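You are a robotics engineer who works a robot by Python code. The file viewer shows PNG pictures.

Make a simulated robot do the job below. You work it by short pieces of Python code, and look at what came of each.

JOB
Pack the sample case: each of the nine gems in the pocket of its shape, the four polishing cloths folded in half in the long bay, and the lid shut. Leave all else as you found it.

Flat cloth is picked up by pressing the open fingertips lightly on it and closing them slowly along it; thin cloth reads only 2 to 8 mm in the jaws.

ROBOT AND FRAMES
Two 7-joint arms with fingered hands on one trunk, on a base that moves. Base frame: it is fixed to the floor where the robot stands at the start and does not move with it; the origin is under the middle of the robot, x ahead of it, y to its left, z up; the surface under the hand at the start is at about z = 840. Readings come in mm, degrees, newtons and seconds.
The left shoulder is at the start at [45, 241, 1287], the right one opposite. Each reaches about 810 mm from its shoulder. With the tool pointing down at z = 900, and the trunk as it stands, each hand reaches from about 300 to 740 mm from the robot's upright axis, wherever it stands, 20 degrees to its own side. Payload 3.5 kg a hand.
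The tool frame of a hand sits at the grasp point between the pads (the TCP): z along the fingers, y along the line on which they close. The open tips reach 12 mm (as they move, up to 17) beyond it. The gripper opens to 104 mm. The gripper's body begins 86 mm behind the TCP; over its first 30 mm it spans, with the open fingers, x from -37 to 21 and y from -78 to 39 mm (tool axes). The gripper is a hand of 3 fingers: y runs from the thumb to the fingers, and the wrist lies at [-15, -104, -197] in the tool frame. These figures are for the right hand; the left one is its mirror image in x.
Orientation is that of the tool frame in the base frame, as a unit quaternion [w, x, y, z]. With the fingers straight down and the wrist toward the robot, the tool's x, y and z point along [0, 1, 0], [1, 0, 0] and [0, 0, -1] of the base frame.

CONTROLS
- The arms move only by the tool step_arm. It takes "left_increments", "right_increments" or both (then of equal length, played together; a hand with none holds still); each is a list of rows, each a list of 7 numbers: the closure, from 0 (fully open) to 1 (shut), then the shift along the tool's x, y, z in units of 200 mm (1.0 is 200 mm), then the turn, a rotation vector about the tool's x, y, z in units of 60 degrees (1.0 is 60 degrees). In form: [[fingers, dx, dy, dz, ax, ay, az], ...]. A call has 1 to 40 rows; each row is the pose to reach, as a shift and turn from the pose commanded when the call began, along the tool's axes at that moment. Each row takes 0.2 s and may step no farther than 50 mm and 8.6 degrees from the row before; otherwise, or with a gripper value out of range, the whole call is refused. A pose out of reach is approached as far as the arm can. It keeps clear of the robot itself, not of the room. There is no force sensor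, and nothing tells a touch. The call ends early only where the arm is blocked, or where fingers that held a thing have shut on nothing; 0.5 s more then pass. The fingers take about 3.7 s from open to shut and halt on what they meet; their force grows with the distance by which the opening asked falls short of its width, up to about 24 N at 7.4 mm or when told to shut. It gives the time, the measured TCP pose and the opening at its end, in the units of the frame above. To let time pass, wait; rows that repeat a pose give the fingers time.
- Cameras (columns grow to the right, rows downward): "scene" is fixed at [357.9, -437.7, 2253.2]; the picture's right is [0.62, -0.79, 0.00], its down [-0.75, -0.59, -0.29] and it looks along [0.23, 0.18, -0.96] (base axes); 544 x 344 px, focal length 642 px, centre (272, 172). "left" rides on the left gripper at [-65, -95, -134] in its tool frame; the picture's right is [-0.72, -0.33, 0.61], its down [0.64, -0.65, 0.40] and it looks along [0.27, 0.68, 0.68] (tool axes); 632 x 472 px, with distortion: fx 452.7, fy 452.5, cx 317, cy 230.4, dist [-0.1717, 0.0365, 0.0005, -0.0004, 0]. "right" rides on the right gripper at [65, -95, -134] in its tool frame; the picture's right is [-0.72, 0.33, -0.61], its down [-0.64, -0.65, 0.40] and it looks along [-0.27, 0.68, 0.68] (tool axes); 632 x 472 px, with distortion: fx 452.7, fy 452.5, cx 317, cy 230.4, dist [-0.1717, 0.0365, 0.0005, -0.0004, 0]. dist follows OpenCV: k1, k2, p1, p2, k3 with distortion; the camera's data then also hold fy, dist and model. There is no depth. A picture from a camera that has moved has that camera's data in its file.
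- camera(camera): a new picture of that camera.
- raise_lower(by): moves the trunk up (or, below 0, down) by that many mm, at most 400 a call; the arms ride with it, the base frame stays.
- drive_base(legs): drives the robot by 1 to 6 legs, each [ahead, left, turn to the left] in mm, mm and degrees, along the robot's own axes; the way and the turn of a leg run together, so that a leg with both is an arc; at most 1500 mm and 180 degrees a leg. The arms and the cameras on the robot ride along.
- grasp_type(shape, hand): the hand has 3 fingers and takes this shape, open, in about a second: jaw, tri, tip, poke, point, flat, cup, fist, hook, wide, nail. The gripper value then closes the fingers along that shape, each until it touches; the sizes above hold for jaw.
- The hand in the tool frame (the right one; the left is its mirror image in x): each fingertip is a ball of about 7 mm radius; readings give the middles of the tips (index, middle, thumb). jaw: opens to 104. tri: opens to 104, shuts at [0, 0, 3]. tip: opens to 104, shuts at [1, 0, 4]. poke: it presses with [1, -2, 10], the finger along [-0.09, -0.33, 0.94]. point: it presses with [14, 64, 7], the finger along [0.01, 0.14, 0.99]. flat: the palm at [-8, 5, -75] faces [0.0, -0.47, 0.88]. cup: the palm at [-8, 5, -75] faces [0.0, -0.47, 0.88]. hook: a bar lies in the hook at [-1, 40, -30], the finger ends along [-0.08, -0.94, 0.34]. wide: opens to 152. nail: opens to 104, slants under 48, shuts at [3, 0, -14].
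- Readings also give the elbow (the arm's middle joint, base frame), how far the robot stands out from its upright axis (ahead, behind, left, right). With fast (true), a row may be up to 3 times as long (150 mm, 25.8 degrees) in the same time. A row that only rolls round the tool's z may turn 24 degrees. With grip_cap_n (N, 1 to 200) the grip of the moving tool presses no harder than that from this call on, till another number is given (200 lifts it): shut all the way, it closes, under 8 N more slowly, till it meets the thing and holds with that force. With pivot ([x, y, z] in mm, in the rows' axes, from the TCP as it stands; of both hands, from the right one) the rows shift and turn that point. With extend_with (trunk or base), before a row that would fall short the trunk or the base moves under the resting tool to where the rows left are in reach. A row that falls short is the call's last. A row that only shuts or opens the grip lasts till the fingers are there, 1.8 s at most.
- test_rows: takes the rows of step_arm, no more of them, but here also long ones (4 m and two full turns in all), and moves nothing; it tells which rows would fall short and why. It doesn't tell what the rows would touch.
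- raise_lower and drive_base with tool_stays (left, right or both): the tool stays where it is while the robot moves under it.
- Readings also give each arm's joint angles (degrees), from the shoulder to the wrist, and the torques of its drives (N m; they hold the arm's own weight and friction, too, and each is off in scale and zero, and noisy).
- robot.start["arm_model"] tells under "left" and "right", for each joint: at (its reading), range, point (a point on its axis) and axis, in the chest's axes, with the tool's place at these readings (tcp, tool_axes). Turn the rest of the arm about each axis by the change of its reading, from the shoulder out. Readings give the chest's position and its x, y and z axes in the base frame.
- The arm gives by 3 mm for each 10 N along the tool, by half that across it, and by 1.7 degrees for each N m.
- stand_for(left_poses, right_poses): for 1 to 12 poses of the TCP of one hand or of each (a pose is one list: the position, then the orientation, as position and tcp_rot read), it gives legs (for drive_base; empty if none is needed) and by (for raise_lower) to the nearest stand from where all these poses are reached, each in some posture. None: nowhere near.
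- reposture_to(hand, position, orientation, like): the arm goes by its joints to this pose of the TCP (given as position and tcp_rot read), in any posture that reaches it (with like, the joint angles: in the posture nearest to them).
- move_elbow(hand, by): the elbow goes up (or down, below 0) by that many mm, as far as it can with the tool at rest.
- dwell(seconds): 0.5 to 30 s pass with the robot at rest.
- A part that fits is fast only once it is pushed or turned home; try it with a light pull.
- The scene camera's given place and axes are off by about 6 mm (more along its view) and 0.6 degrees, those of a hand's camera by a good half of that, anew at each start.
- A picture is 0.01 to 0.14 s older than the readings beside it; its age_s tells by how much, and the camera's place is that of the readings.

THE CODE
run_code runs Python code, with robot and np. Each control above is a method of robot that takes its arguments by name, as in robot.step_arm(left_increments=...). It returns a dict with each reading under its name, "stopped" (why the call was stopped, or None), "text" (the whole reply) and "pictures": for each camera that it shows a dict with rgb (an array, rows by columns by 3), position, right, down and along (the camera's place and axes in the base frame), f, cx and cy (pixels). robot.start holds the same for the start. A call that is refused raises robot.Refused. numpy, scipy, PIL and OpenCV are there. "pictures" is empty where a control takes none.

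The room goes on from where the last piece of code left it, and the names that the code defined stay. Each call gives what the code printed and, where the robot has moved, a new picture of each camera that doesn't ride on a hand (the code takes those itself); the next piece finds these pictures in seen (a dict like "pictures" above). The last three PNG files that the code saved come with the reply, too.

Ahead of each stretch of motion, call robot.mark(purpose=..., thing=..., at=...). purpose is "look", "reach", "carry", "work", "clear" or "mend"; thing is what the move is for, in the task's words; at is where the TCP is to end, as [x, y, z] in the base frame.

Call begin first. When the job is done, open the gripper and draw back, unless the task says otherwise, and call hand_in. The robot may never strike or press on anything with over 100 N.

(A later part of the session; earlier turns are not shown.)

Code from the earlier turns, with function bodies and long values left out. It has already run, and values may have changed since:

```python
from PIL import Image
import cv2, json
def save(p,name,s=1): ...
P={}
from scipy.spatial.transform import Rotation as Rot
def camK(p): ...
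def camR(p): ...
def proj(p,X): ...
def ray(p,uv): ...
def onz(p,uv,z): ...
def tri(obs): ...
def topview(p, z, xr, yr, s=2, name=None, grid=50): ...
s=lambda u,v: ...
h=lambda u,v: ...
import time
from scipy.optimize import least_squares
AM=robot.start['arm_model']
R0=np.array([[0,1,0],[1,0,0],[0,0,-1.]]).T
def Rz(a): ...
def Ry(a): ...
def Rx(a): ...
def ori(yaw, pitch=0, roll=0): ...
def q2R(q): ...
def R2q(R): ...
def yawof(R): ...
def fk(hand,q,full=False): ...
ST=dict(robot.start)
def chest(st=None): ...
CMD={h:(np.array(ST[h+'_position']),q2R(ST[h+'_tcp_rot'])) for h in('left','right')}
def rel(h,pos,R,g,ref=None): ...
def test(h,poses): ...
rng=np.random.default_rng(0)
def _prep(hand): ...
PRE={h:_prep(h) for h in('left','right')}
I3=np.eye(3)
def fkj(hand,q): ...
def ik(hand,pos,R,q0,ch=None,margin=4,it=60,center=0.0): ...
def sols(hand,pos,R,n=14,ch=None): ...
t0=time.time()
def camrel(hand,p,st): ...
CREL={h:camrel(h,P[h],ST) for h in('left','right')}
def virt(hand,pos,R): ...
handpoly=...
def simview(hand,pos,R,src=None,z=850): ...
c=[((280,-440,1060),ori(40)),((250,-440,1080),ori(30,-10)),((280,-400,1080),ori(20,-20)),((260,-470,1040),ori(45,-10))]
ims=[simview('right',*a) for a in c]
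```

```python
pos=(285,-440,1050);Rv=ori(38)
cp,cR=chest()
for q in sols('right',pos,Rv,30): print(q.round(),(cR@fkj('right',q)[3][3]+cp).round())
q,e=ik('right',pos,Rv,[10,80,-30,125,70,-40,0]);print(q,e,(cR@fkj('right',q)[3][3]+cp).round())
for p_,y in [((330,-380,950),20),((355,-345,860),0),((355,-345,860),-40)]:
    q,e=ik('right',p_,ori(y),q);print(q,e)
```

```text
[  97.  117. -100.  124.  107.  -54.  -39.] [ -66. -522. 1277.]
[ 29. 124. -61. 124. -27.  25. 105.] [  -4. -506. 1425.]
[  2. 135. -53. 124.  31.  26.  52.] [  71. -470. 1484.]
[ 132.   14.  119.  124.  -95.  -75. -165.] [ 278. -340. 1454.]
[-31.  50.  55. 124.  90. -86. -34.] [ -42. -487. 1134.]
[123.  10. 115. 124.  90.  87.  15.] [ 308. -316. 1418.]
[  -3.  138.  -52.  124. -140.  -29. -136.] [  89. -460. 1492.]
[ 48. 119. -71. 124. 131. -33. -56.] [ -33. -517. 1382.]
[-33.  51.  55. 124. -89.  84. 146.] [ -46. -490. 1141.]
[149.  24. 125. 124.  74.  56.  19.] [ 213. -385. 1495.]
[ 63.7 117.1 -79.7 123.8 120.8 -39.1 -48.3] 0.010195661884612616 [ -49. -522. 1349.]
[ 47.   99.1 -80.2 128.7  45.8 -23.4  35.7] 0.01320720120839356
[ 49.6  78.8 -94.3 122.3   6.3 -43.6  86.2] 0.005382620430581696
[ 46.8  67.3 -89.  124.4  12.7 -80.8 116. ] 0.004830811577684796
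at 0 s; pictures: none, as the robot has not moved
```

```python
HIST=[]
def upd(r):
    global ST
    for k,v in r.items():
        if k not in('pictures',): ST[k]=v
    return r
def meas(h): return np.array(ST[h+'_position'],float),q2R(ST[h+'_tcp_rot'])
def sync(h): CMD[h]=meas(h)
def show(h):
    p,R=meas(h); print(h,'t=%.1f'%ST['time'],'pos',p,'yaw %.1f'%yawof(R),'z-axis',np.round(R[:,2]*100,1),'w',ST[h+'_gripper_width'],'q',np.round(ST[h+'_joint angles']),'stopped:',ST.get('stopped'))
PICS={}
def snap(c,name,s=2):
    r=robot.camera(camera=c); p=dict(r['pictures'][c]); 
    for h in('left','right'):
        if h+'_position' in r: p[h+'_pose']=(np.array(r[h+'_position']),q2R(r[h+'_tcp_rot']))
    p['cmd']={h:(CMD[h][0].copy(),CMD[h][1].copy()) for h in CMD}; p['st']=dict(ST)
    PICS[name]=p
    if s: save(p,name+'.png',s)
    return p
q,e=ik('right',pos,Rv,[10,95,-15,124,100,-50,-35]);print(q,e,(cR@fkj('right',q)[3][3]+cp).round())
robot.mark(purpose='reach',thing='gems',at=list(pos))
r=upd(robot.reposture_to(hand='right',position=list(pos),orientation=R2q(Rv),like=[float(x) for x in q]))
print(r['text']); CMD['right']=(np.array(pos,float),Rv)
p=snap('right','r1')
topview(p,850,(180,620),(-540,-90),3,'t_r1.png')
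```

```text
[ 42.2 120.2 -67.4 123.8 136.5 -30.1 -60.9] 0.041939595109723886 [ -25. -515. 1396.]
time: 4.9
left_position: [518.3, -16.5, 1221.8]
left_tcp_rot: [0.0, 0.708, 0.706, 0.0]
left_gripper_width: 103.7
left_shape: jaw
left_fingertips: [[-6.4, 58.6, 3.1], [11.5, 59.1, 3.8], [0.3, -58.7, 1.7]]
left_joint angles: [102.0, 8.3, -74.8, 87.2, 60.5, -97.9, 72.8]
left_joint torques: [13.87, -1.05, 5.06, -0.86, -0.74, 0.12, 0.26]
left_elbow: [344.0, 257.0, 1336.0]
right_position: [284.6, -439.7, 1049.2]
right_tcp_rot: [-0.001, 0.44, 0.898, 0.002]
right_gripper_width: 103.7
right_shape: jaw
right_fingertips: [[5.7, 57.7, 2.7], [-11.4, 58.8, 3.2], [-0.4, -58.7, 2.3]]
right_joint angles: [46.1, 119.5, -69.6, 123.8, 133.3, -31.6, -58.1]
right_joint torques: [1.06, 9.55, 5.56, 0.59, 0.33, 0.55, 0.23]
right_elbow: [-31.0, -515.9, 1387.0]
trunk travel left (down, up): [-383.0, 371.0]
robot x, y, heading: [2.8, -3.2, 0.1]
stands out: [600.0, 240.0, 320.0, 590.0]
chest position: [25.7, 0.0, 1288.3]
chest axes: [[0.9975, 0.0, -0.0711], [0.0, 1.0, 0.0], [0.0711, 0.0, 0.9975]]
at 5 s; pictures: scene, r1.png, t_r1.png
```

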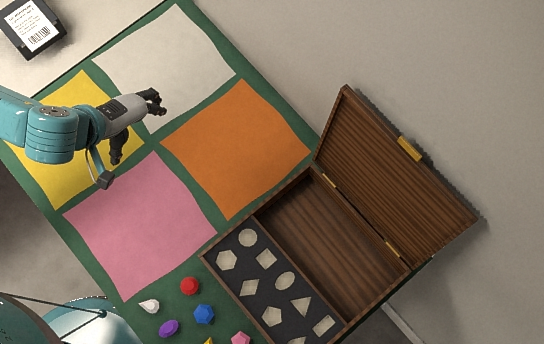

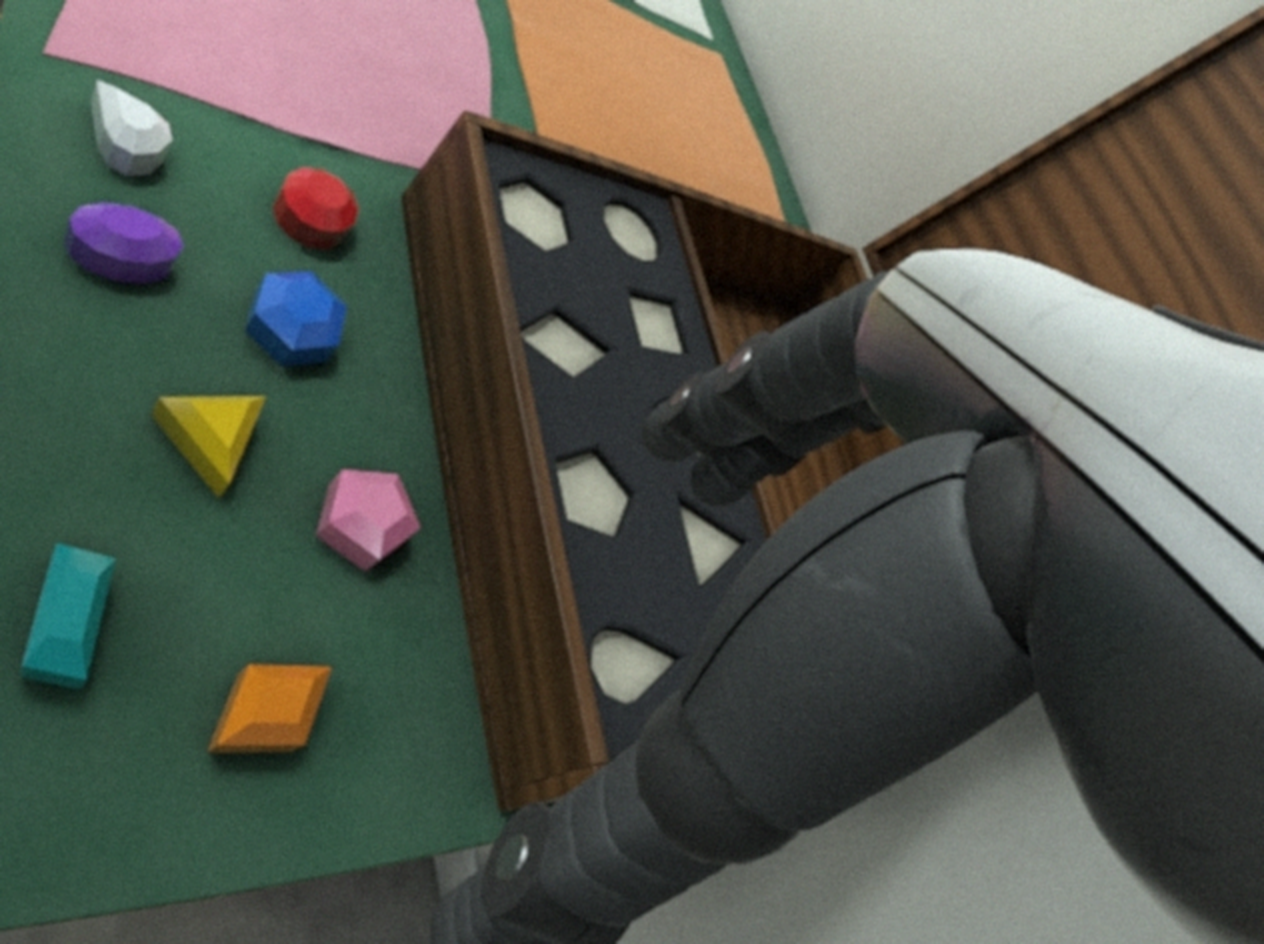

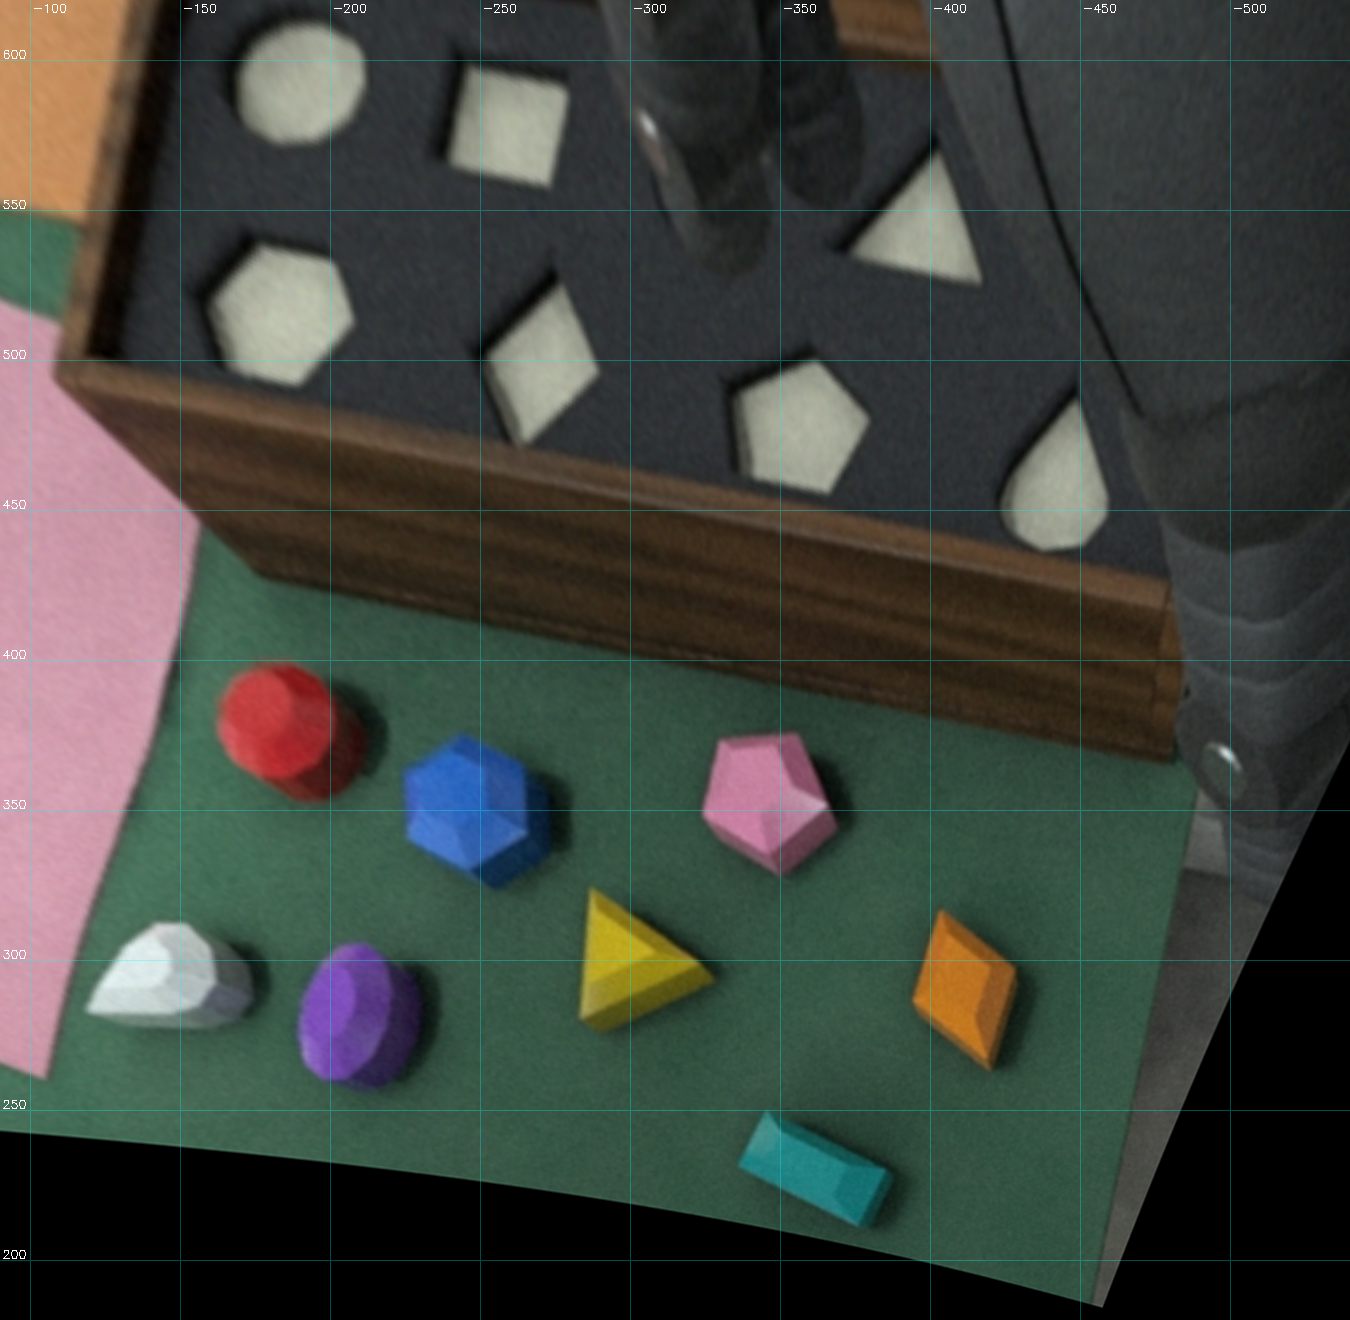

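```python
def crop(p,box,s,name,gain=1.0):
    im=np.clip(np.array(p['rgb']).astype(float)*gain,0,255).astype(np.uint8)
    Image.fromarray(im).crop(box).resize(((box[2]-box[0])*s,(box[3]-box[1])*s),Image.BICUBIC).save(name)
crop(PICS['r1'],(0,0,320,472),3,'c1.png',1.5)
ps=snap('scene','s1',0)
crop(ps,(0,0,330,344),4,'c2.png',1.1)
```

```text
at 5 s; pictures: c1.png, c2.png
```

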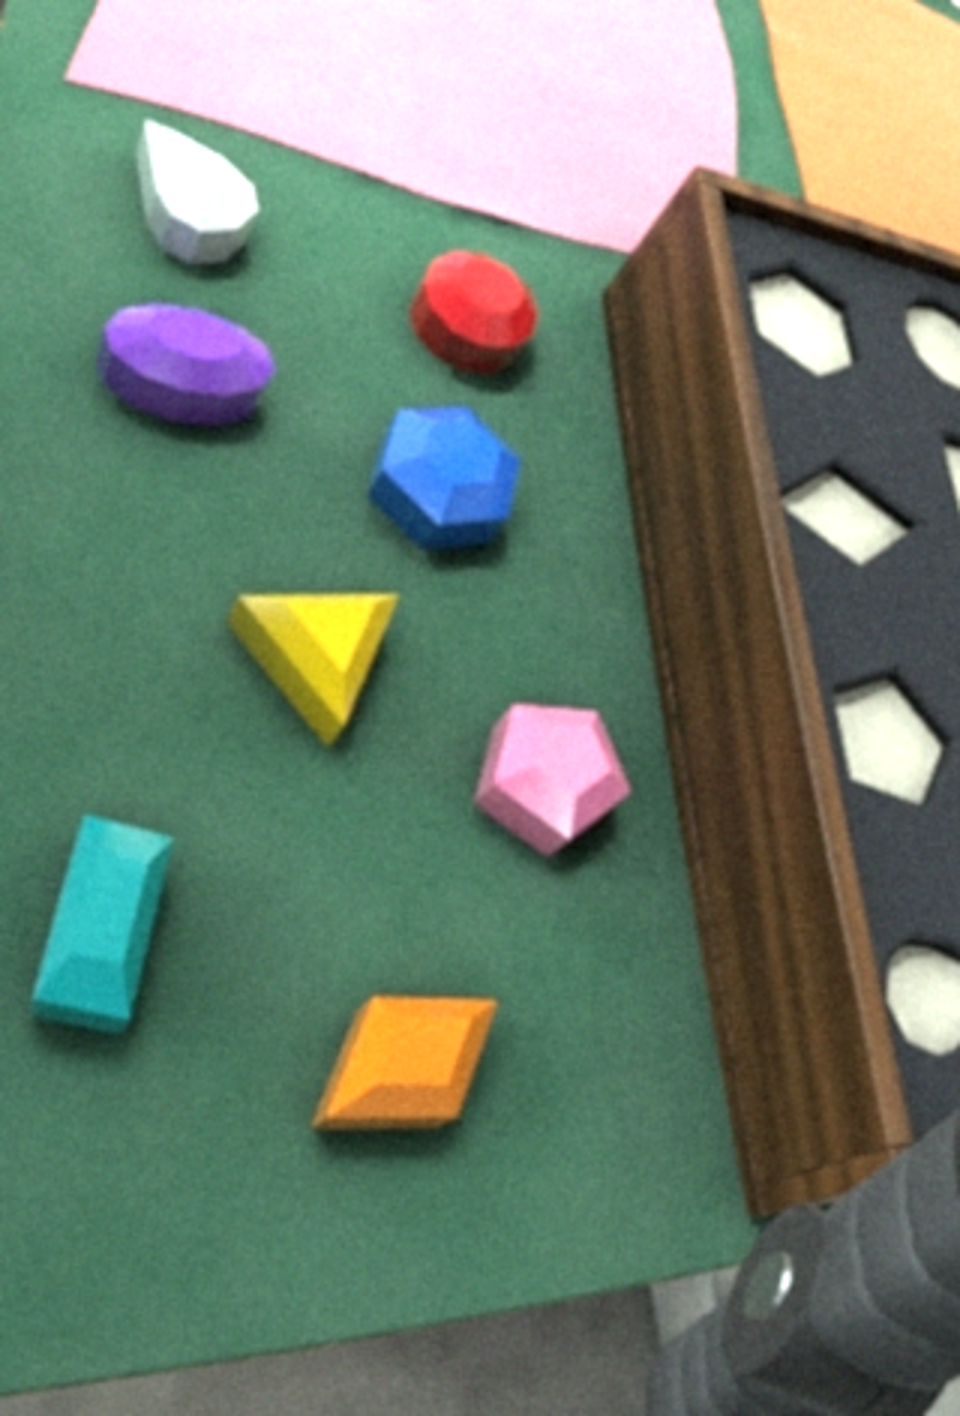

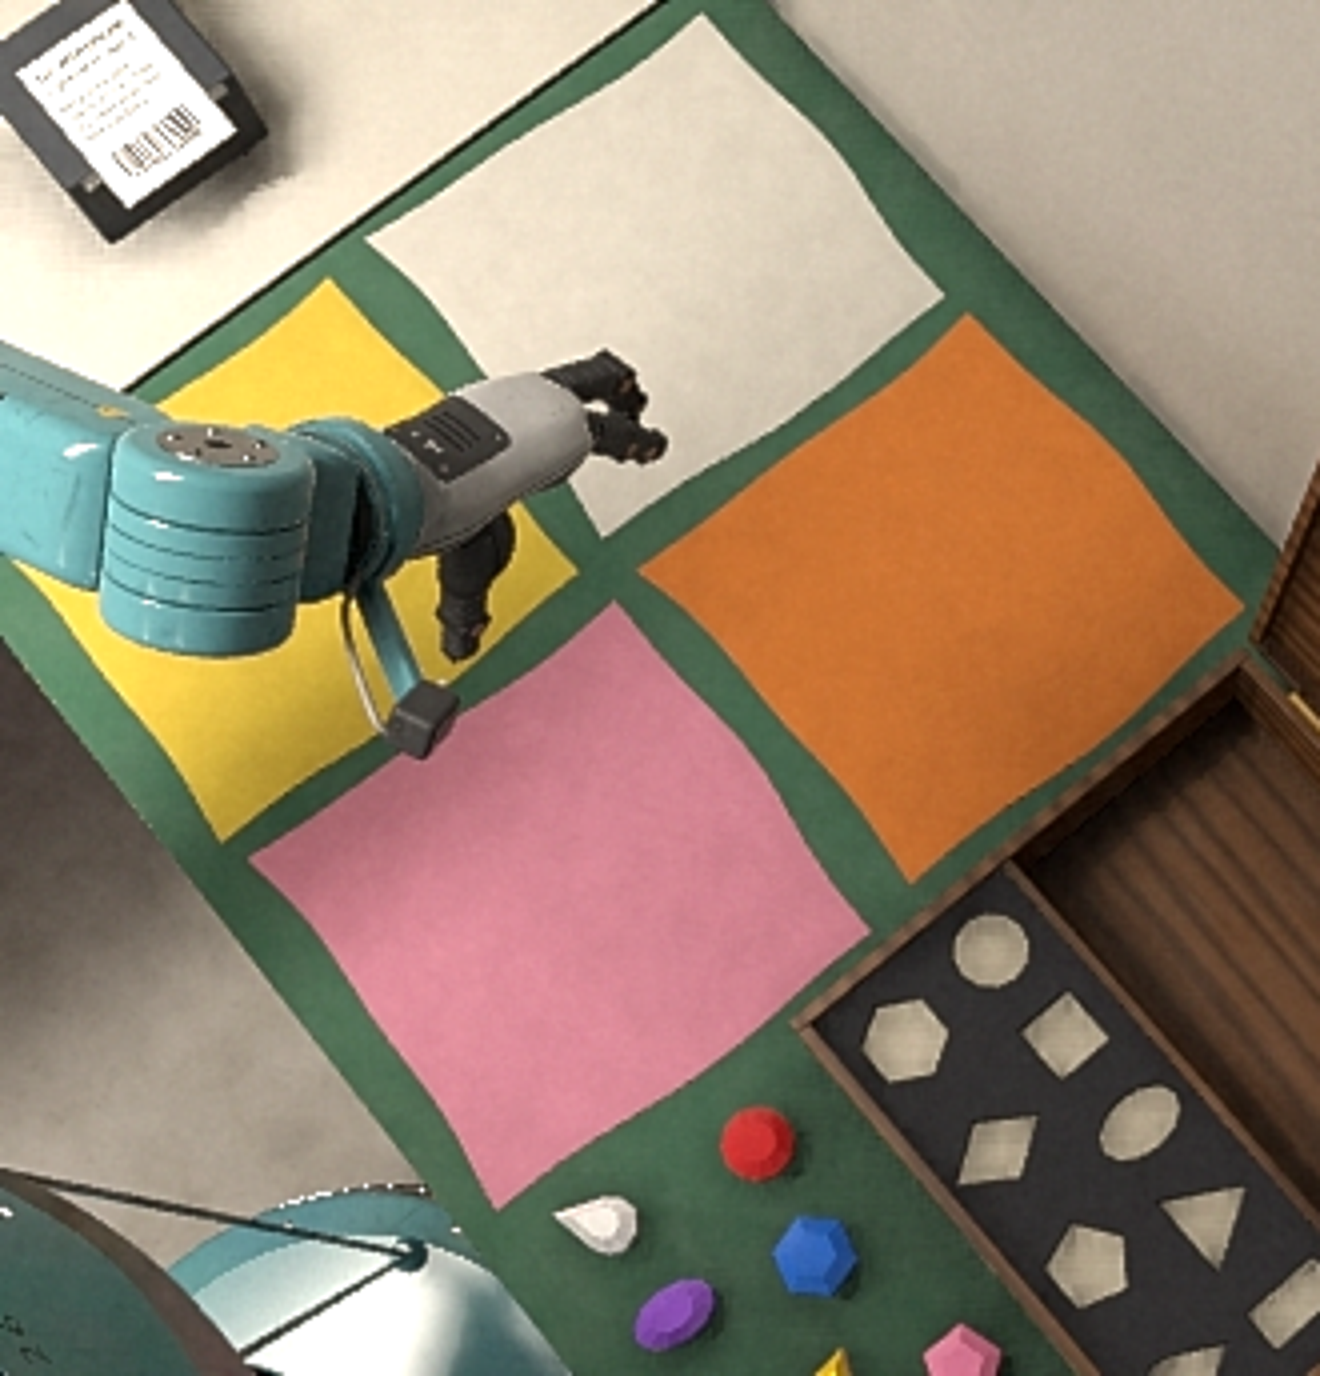

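```python
PICS['r0']=dict(P['right']); PICS['r0']['right_pose']=(np.array(robot.start['right_position']),q2R(robot.start['right_tcp_rot']))
PICS['l0']=dict(P['left']); PICS['l0']['left_pose']=(np.array(robot.start['left_position']),q2R(robot.start['left_tcp_rot']))
print(PICS['r1'].keys())
def avgsnap(c,name,n=6,s=0):
    p=snap(c,name,0); acc=np.array(p['rgb']).astype(float)
    for i in range(n-1): acc+=np.array(robot.camera(camera=c)['pictures'][c]['rgb'])
    p['rgb']=(acc/n).round().astype(np.uint8); PICS[name]=p
    if s: save(p,name+'.png',s)
    return p
p=avgsnap('right','r1'); ps=avgsnap('scene','s1',10)
r0,r1=PICS['r0'],PICS['r1']
print('case front right top',tri([(r0,h(252,885)),(r1,h(606,762))]))
print('case front right bottom',tri([(r0,h(236,896)),(r1,h(503,813))]))
print('case far left top',tri([(r0,h(288,224)),(r1,h(863,249))]))
print('divider left',tri([(r0,h(88,333)),(r1,h(676,195))]))
print('orange far left',tri([(r0,h(86,13)),(r1,h(510,0))]))
print('penta near corner R',tri([(r0,h(141,721)),(r1,h(613,537))]))
print('tri near corner R',tri([(r0,h(266,682)),(r1,h(700,584))]))
print('sq near corner R',tri([(r0,h(125,517)),(r1,h(683,353))]))
crop(p,(230,70,390,370),5,'c1.png',1.6)
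crop(p,(0,25,220,200),6,'c2.png',1.2)
crop(r0,(0,160,220,460),5,'c3.png',1.3)
```

```text
dict_keys(['position', 'right', 'down', 'along', 'f', 'cx', 'cy', 'fy', 'dist', 'model', 'age_s', 'rgb', 'cmd', 'st'])
case front right top (array([ 369.5, -473.2,  923.1]), [array([-1. , -0.3]), array([0.9, 1.1])])
case front right bottom (array([ 373. , -484.7,  841.4]), [array([-2.8, -0.8]), array([2.6, 3.1])])
case far left top (array([ 735.5, -239.5,  920.4]), [array([0.6, 0.2]), array([-0.4, -0.4])])
divider left (array([ 569.5, -207.8,  910.3]), [array([-1. , -0.2]), array([0.7, 0.7])])
orange far left (array([661.4,  -8.2, 892.1]), [array([-62.9,  32.9]), array([65.2,  1.1])])
penta near corner R (array([ 409.9, -387. ,  921.5]), [array([7.9, 2.2]), array([-6.7, -8. ])])
tri near corner R (array([ 471. , -422.2,  902.2]), [array([-0.7, -0.2]), array([0.6, 0.7])])
sq near corner R (array([ 491.8, -310.6,  925.8]), [array([7. , 1.8]), array([-5.4, -6. ])])
at 5 s; pictures: c1.png, c2.png, c3.png
```

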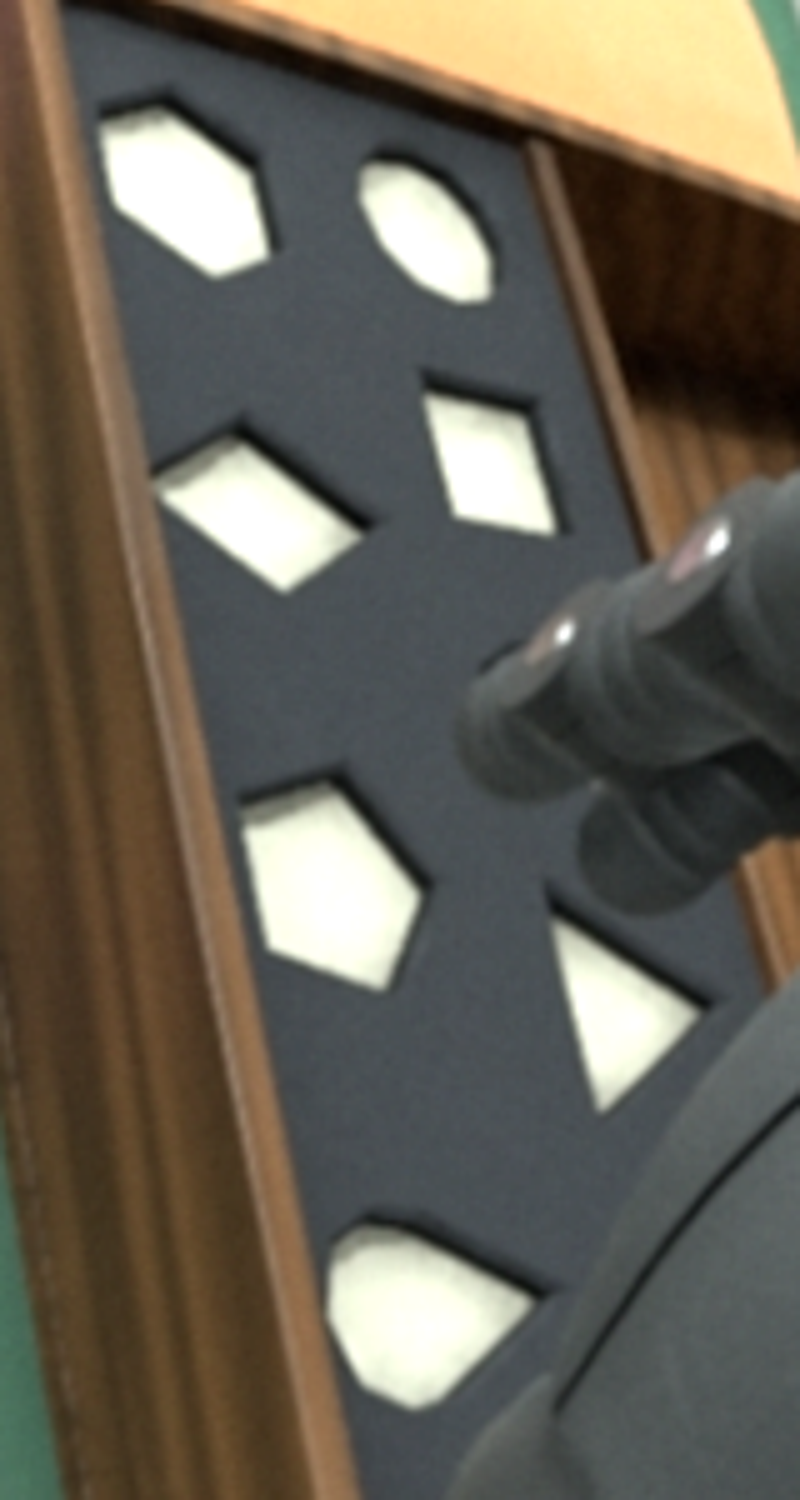

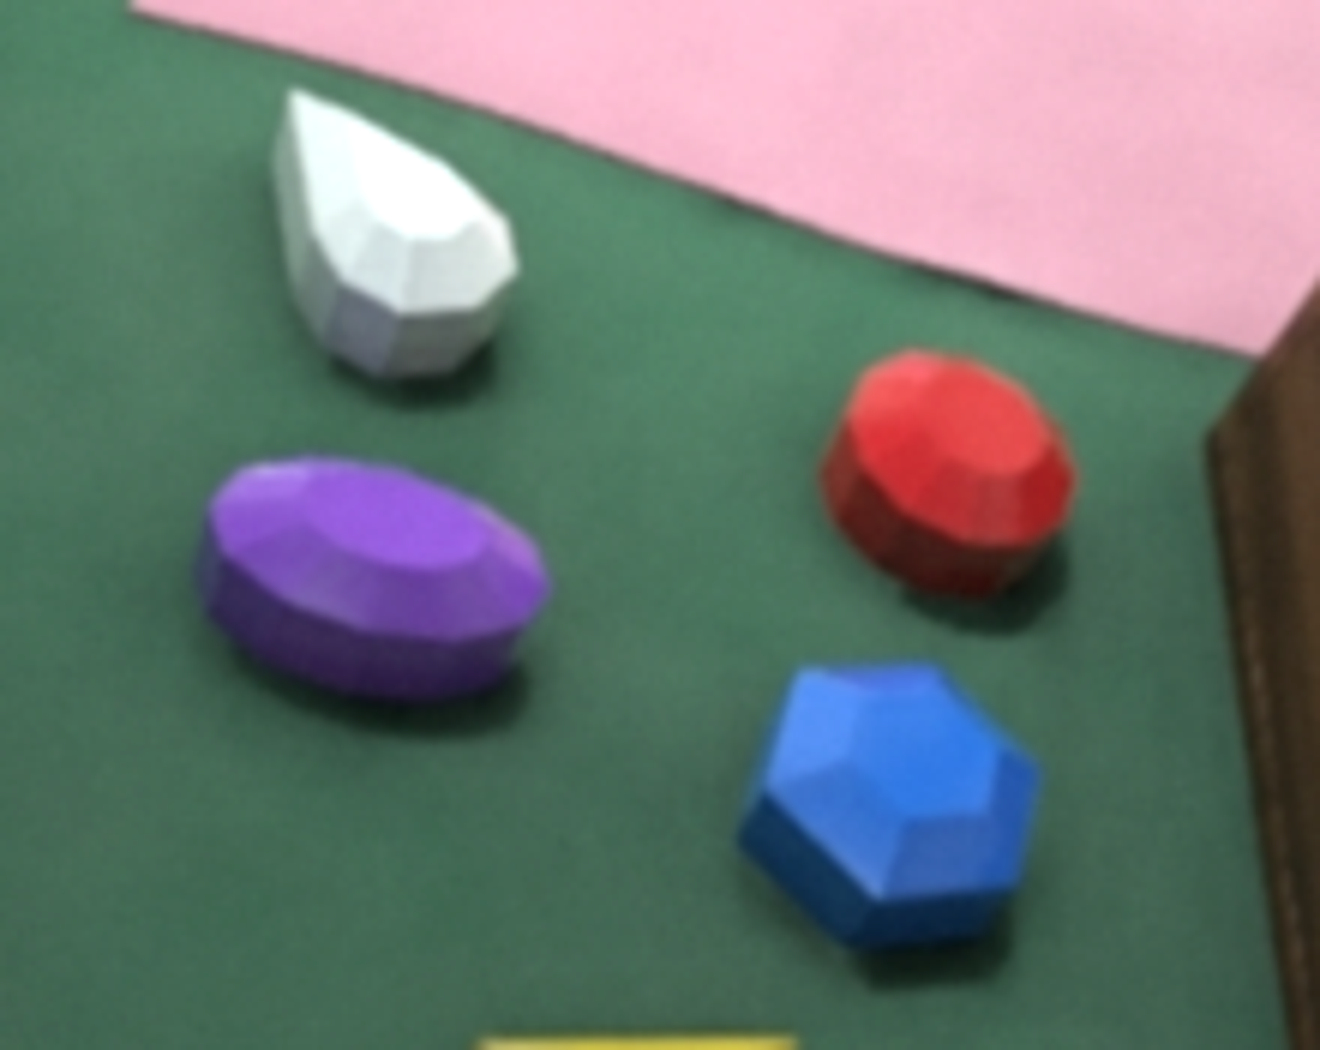

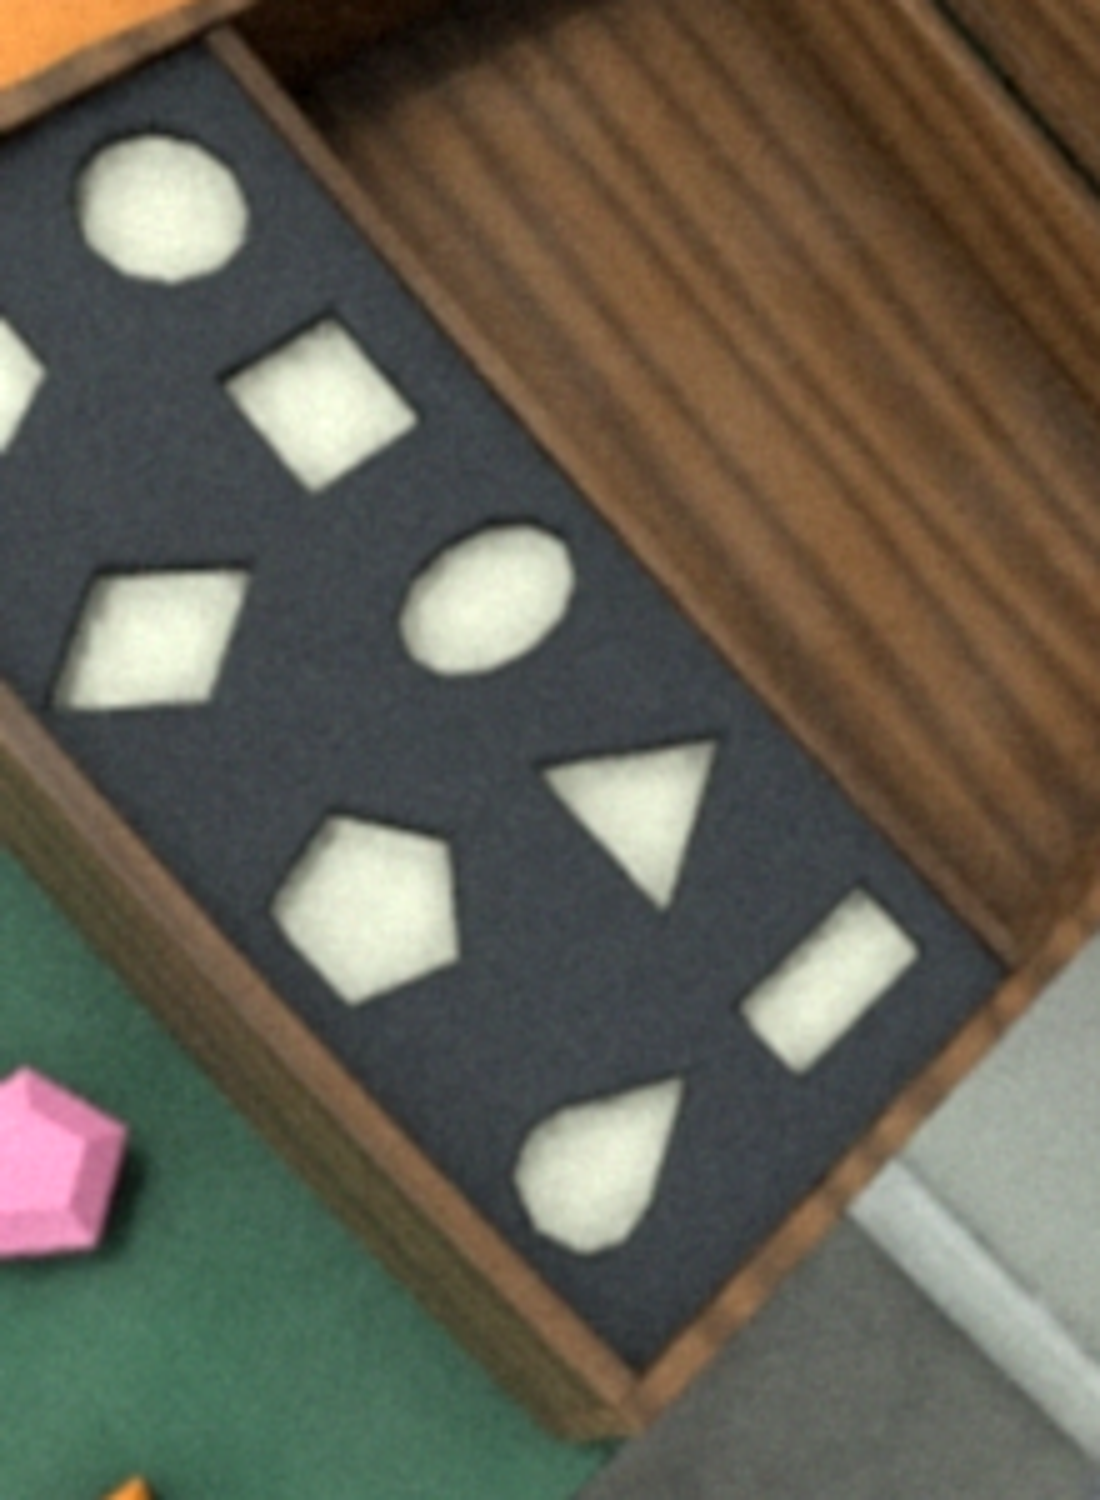

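```python
np.set_printoptions(precision=3)
print(camrel('right',PICS['r1'],ST)); print(camrel('right',PICS['r0'],robot.start))
rr=robot.camera(camera='right'); print(rr.keys()); print(rr['text'])
print(PICS['r1']['position'],PICS['r1']['right'],PICS['r1']['down'],PICS['r1']['along'])
pl=avgsnap('left','l1',4); print(camrel('left',pl,ST))
print(robot.start['pictures'].keys())
np.set_printoptions(precision=1)
```

```text
(array([  65.338,  -93.726, -133.523]), array([[-0.719,  0.329, -0.613],
       [-0.642, -0.652,  0.403],
       [-0.267,  0.683,  0.68 ]]))
(array([  66.167,  -94.591, -133.433]), array([[-0.719,  0.325, -0.614],
       [-0.641, -0.652,  0.405],
       [-0.269,  0.685,  0.677]]))
dict_keys(['stopped', 'text', 'taken', 'pictures'])
taken
[ 170.5 -446.1 1182.7] [ 0.7   -0.369  0.611] [-0.122 -0.905 -0.407] [ 0.704  0.211 -0.679]
(array([ -65.371,  -95.715, -135.6  ]), array([[-0.72 , -0.325,  0.613],
       [ 0.639, -0.655,  0.404],
       [ 0.27 ,  0.682,  0.679]]))
dict_keys(['scene', 'right', 'left'])
at 5 s; pictures: none, as the robot has not moved
```

```python
from scipy import ndimage as ndi
from scipy.spatial import ConvexHull
def ngon(n,a,b=None,ph=0):
    t=np.radians(ph)+np.arange(n)*2*np.pi/n; return np.c_[a*np.cos(t),(b or a)*np.sin(t)]
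def shape(n,s):
    a,b=s[0],s[1]
    if n=='round': return ngon(12,a)
    if n=='oval': return ngon(12,a,b)
    if n=='square': return np.array([[a,a],[-a,a],[-a,-a],[a,-a]])
    if n=='rect': return np.array([[a,b],[-a,b],[-a,-b],[a,-b]])
    if n=='tri': return ngon(3,a)
    if n=='pent': return ngon(5,a)
    if n=='hex': return ngon(6,a,ph=30)
    if n=='rhomb': return ngon(4,a,b)
    if n=='drop':
        t=np.radians(np.linspace(s[2],360-s[2],NDROP)); return np.r_[[[a,0]],np.c_[b*np.cos(t),b*np.sin(t)]]
NDROP=7
def place2(poly,x,y,yaw): return poly@Rz(yaw)[:2,:2].T+[x,y]
def sdconv(pts,poly):
    hh=ConvexHull(poly); return (pts@hh.equations[:,:2].T+hh.equations[:,2]).max(1)
def corr(p,c):
    q=dict(p); Rc=camR(p); q['position']=p['position']+Rc.T@c[:3]
    M=Rot.from_rotvec(np.radians(c[3:6])).as_matrix()@Rc; q['right'],q['down'],q['along']=M; return q
def pin(p,X):
    c=(X-p['position'])@np.array([p['right'],p['down'],p['along']]).T; return c[:,:2]/c[:,2:]*p['f']
def undist(p,uv):
    K,d=camK(p); return cv2.undistortPointsIter(np.array(uv,float).reshape(-1,1,2),K,d,None,None,(3,50,1e-9)).reshape(-1,2)*p['f']
def redist(p,n):
    K,d=camK(p); return cv2.projectPoints(np.c_[n/p['f'],np.ones(len(n))],np.zeros(3),np.zeros(3),K,d)[0].reshape(-1,2)
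def z3(poly,z): return np.c_[poly,np.full(len(poly),z)]
names=['round','square','oval','tri','rect','hex','rhomb','pent','drop']
# first guesses from the top views
topview(r0,903,(360,580),(-510,-170),4,'c1.png',grid=20); topview(r1,903,(360,580),(-510,-170),4,'c2.png',grid=20); topview(r1,856,(200,420),(-460,-100),4,'c3.png',grid=20)
```

```text
at 5 s; pictures: c1.png, c2.png, c3.png
```

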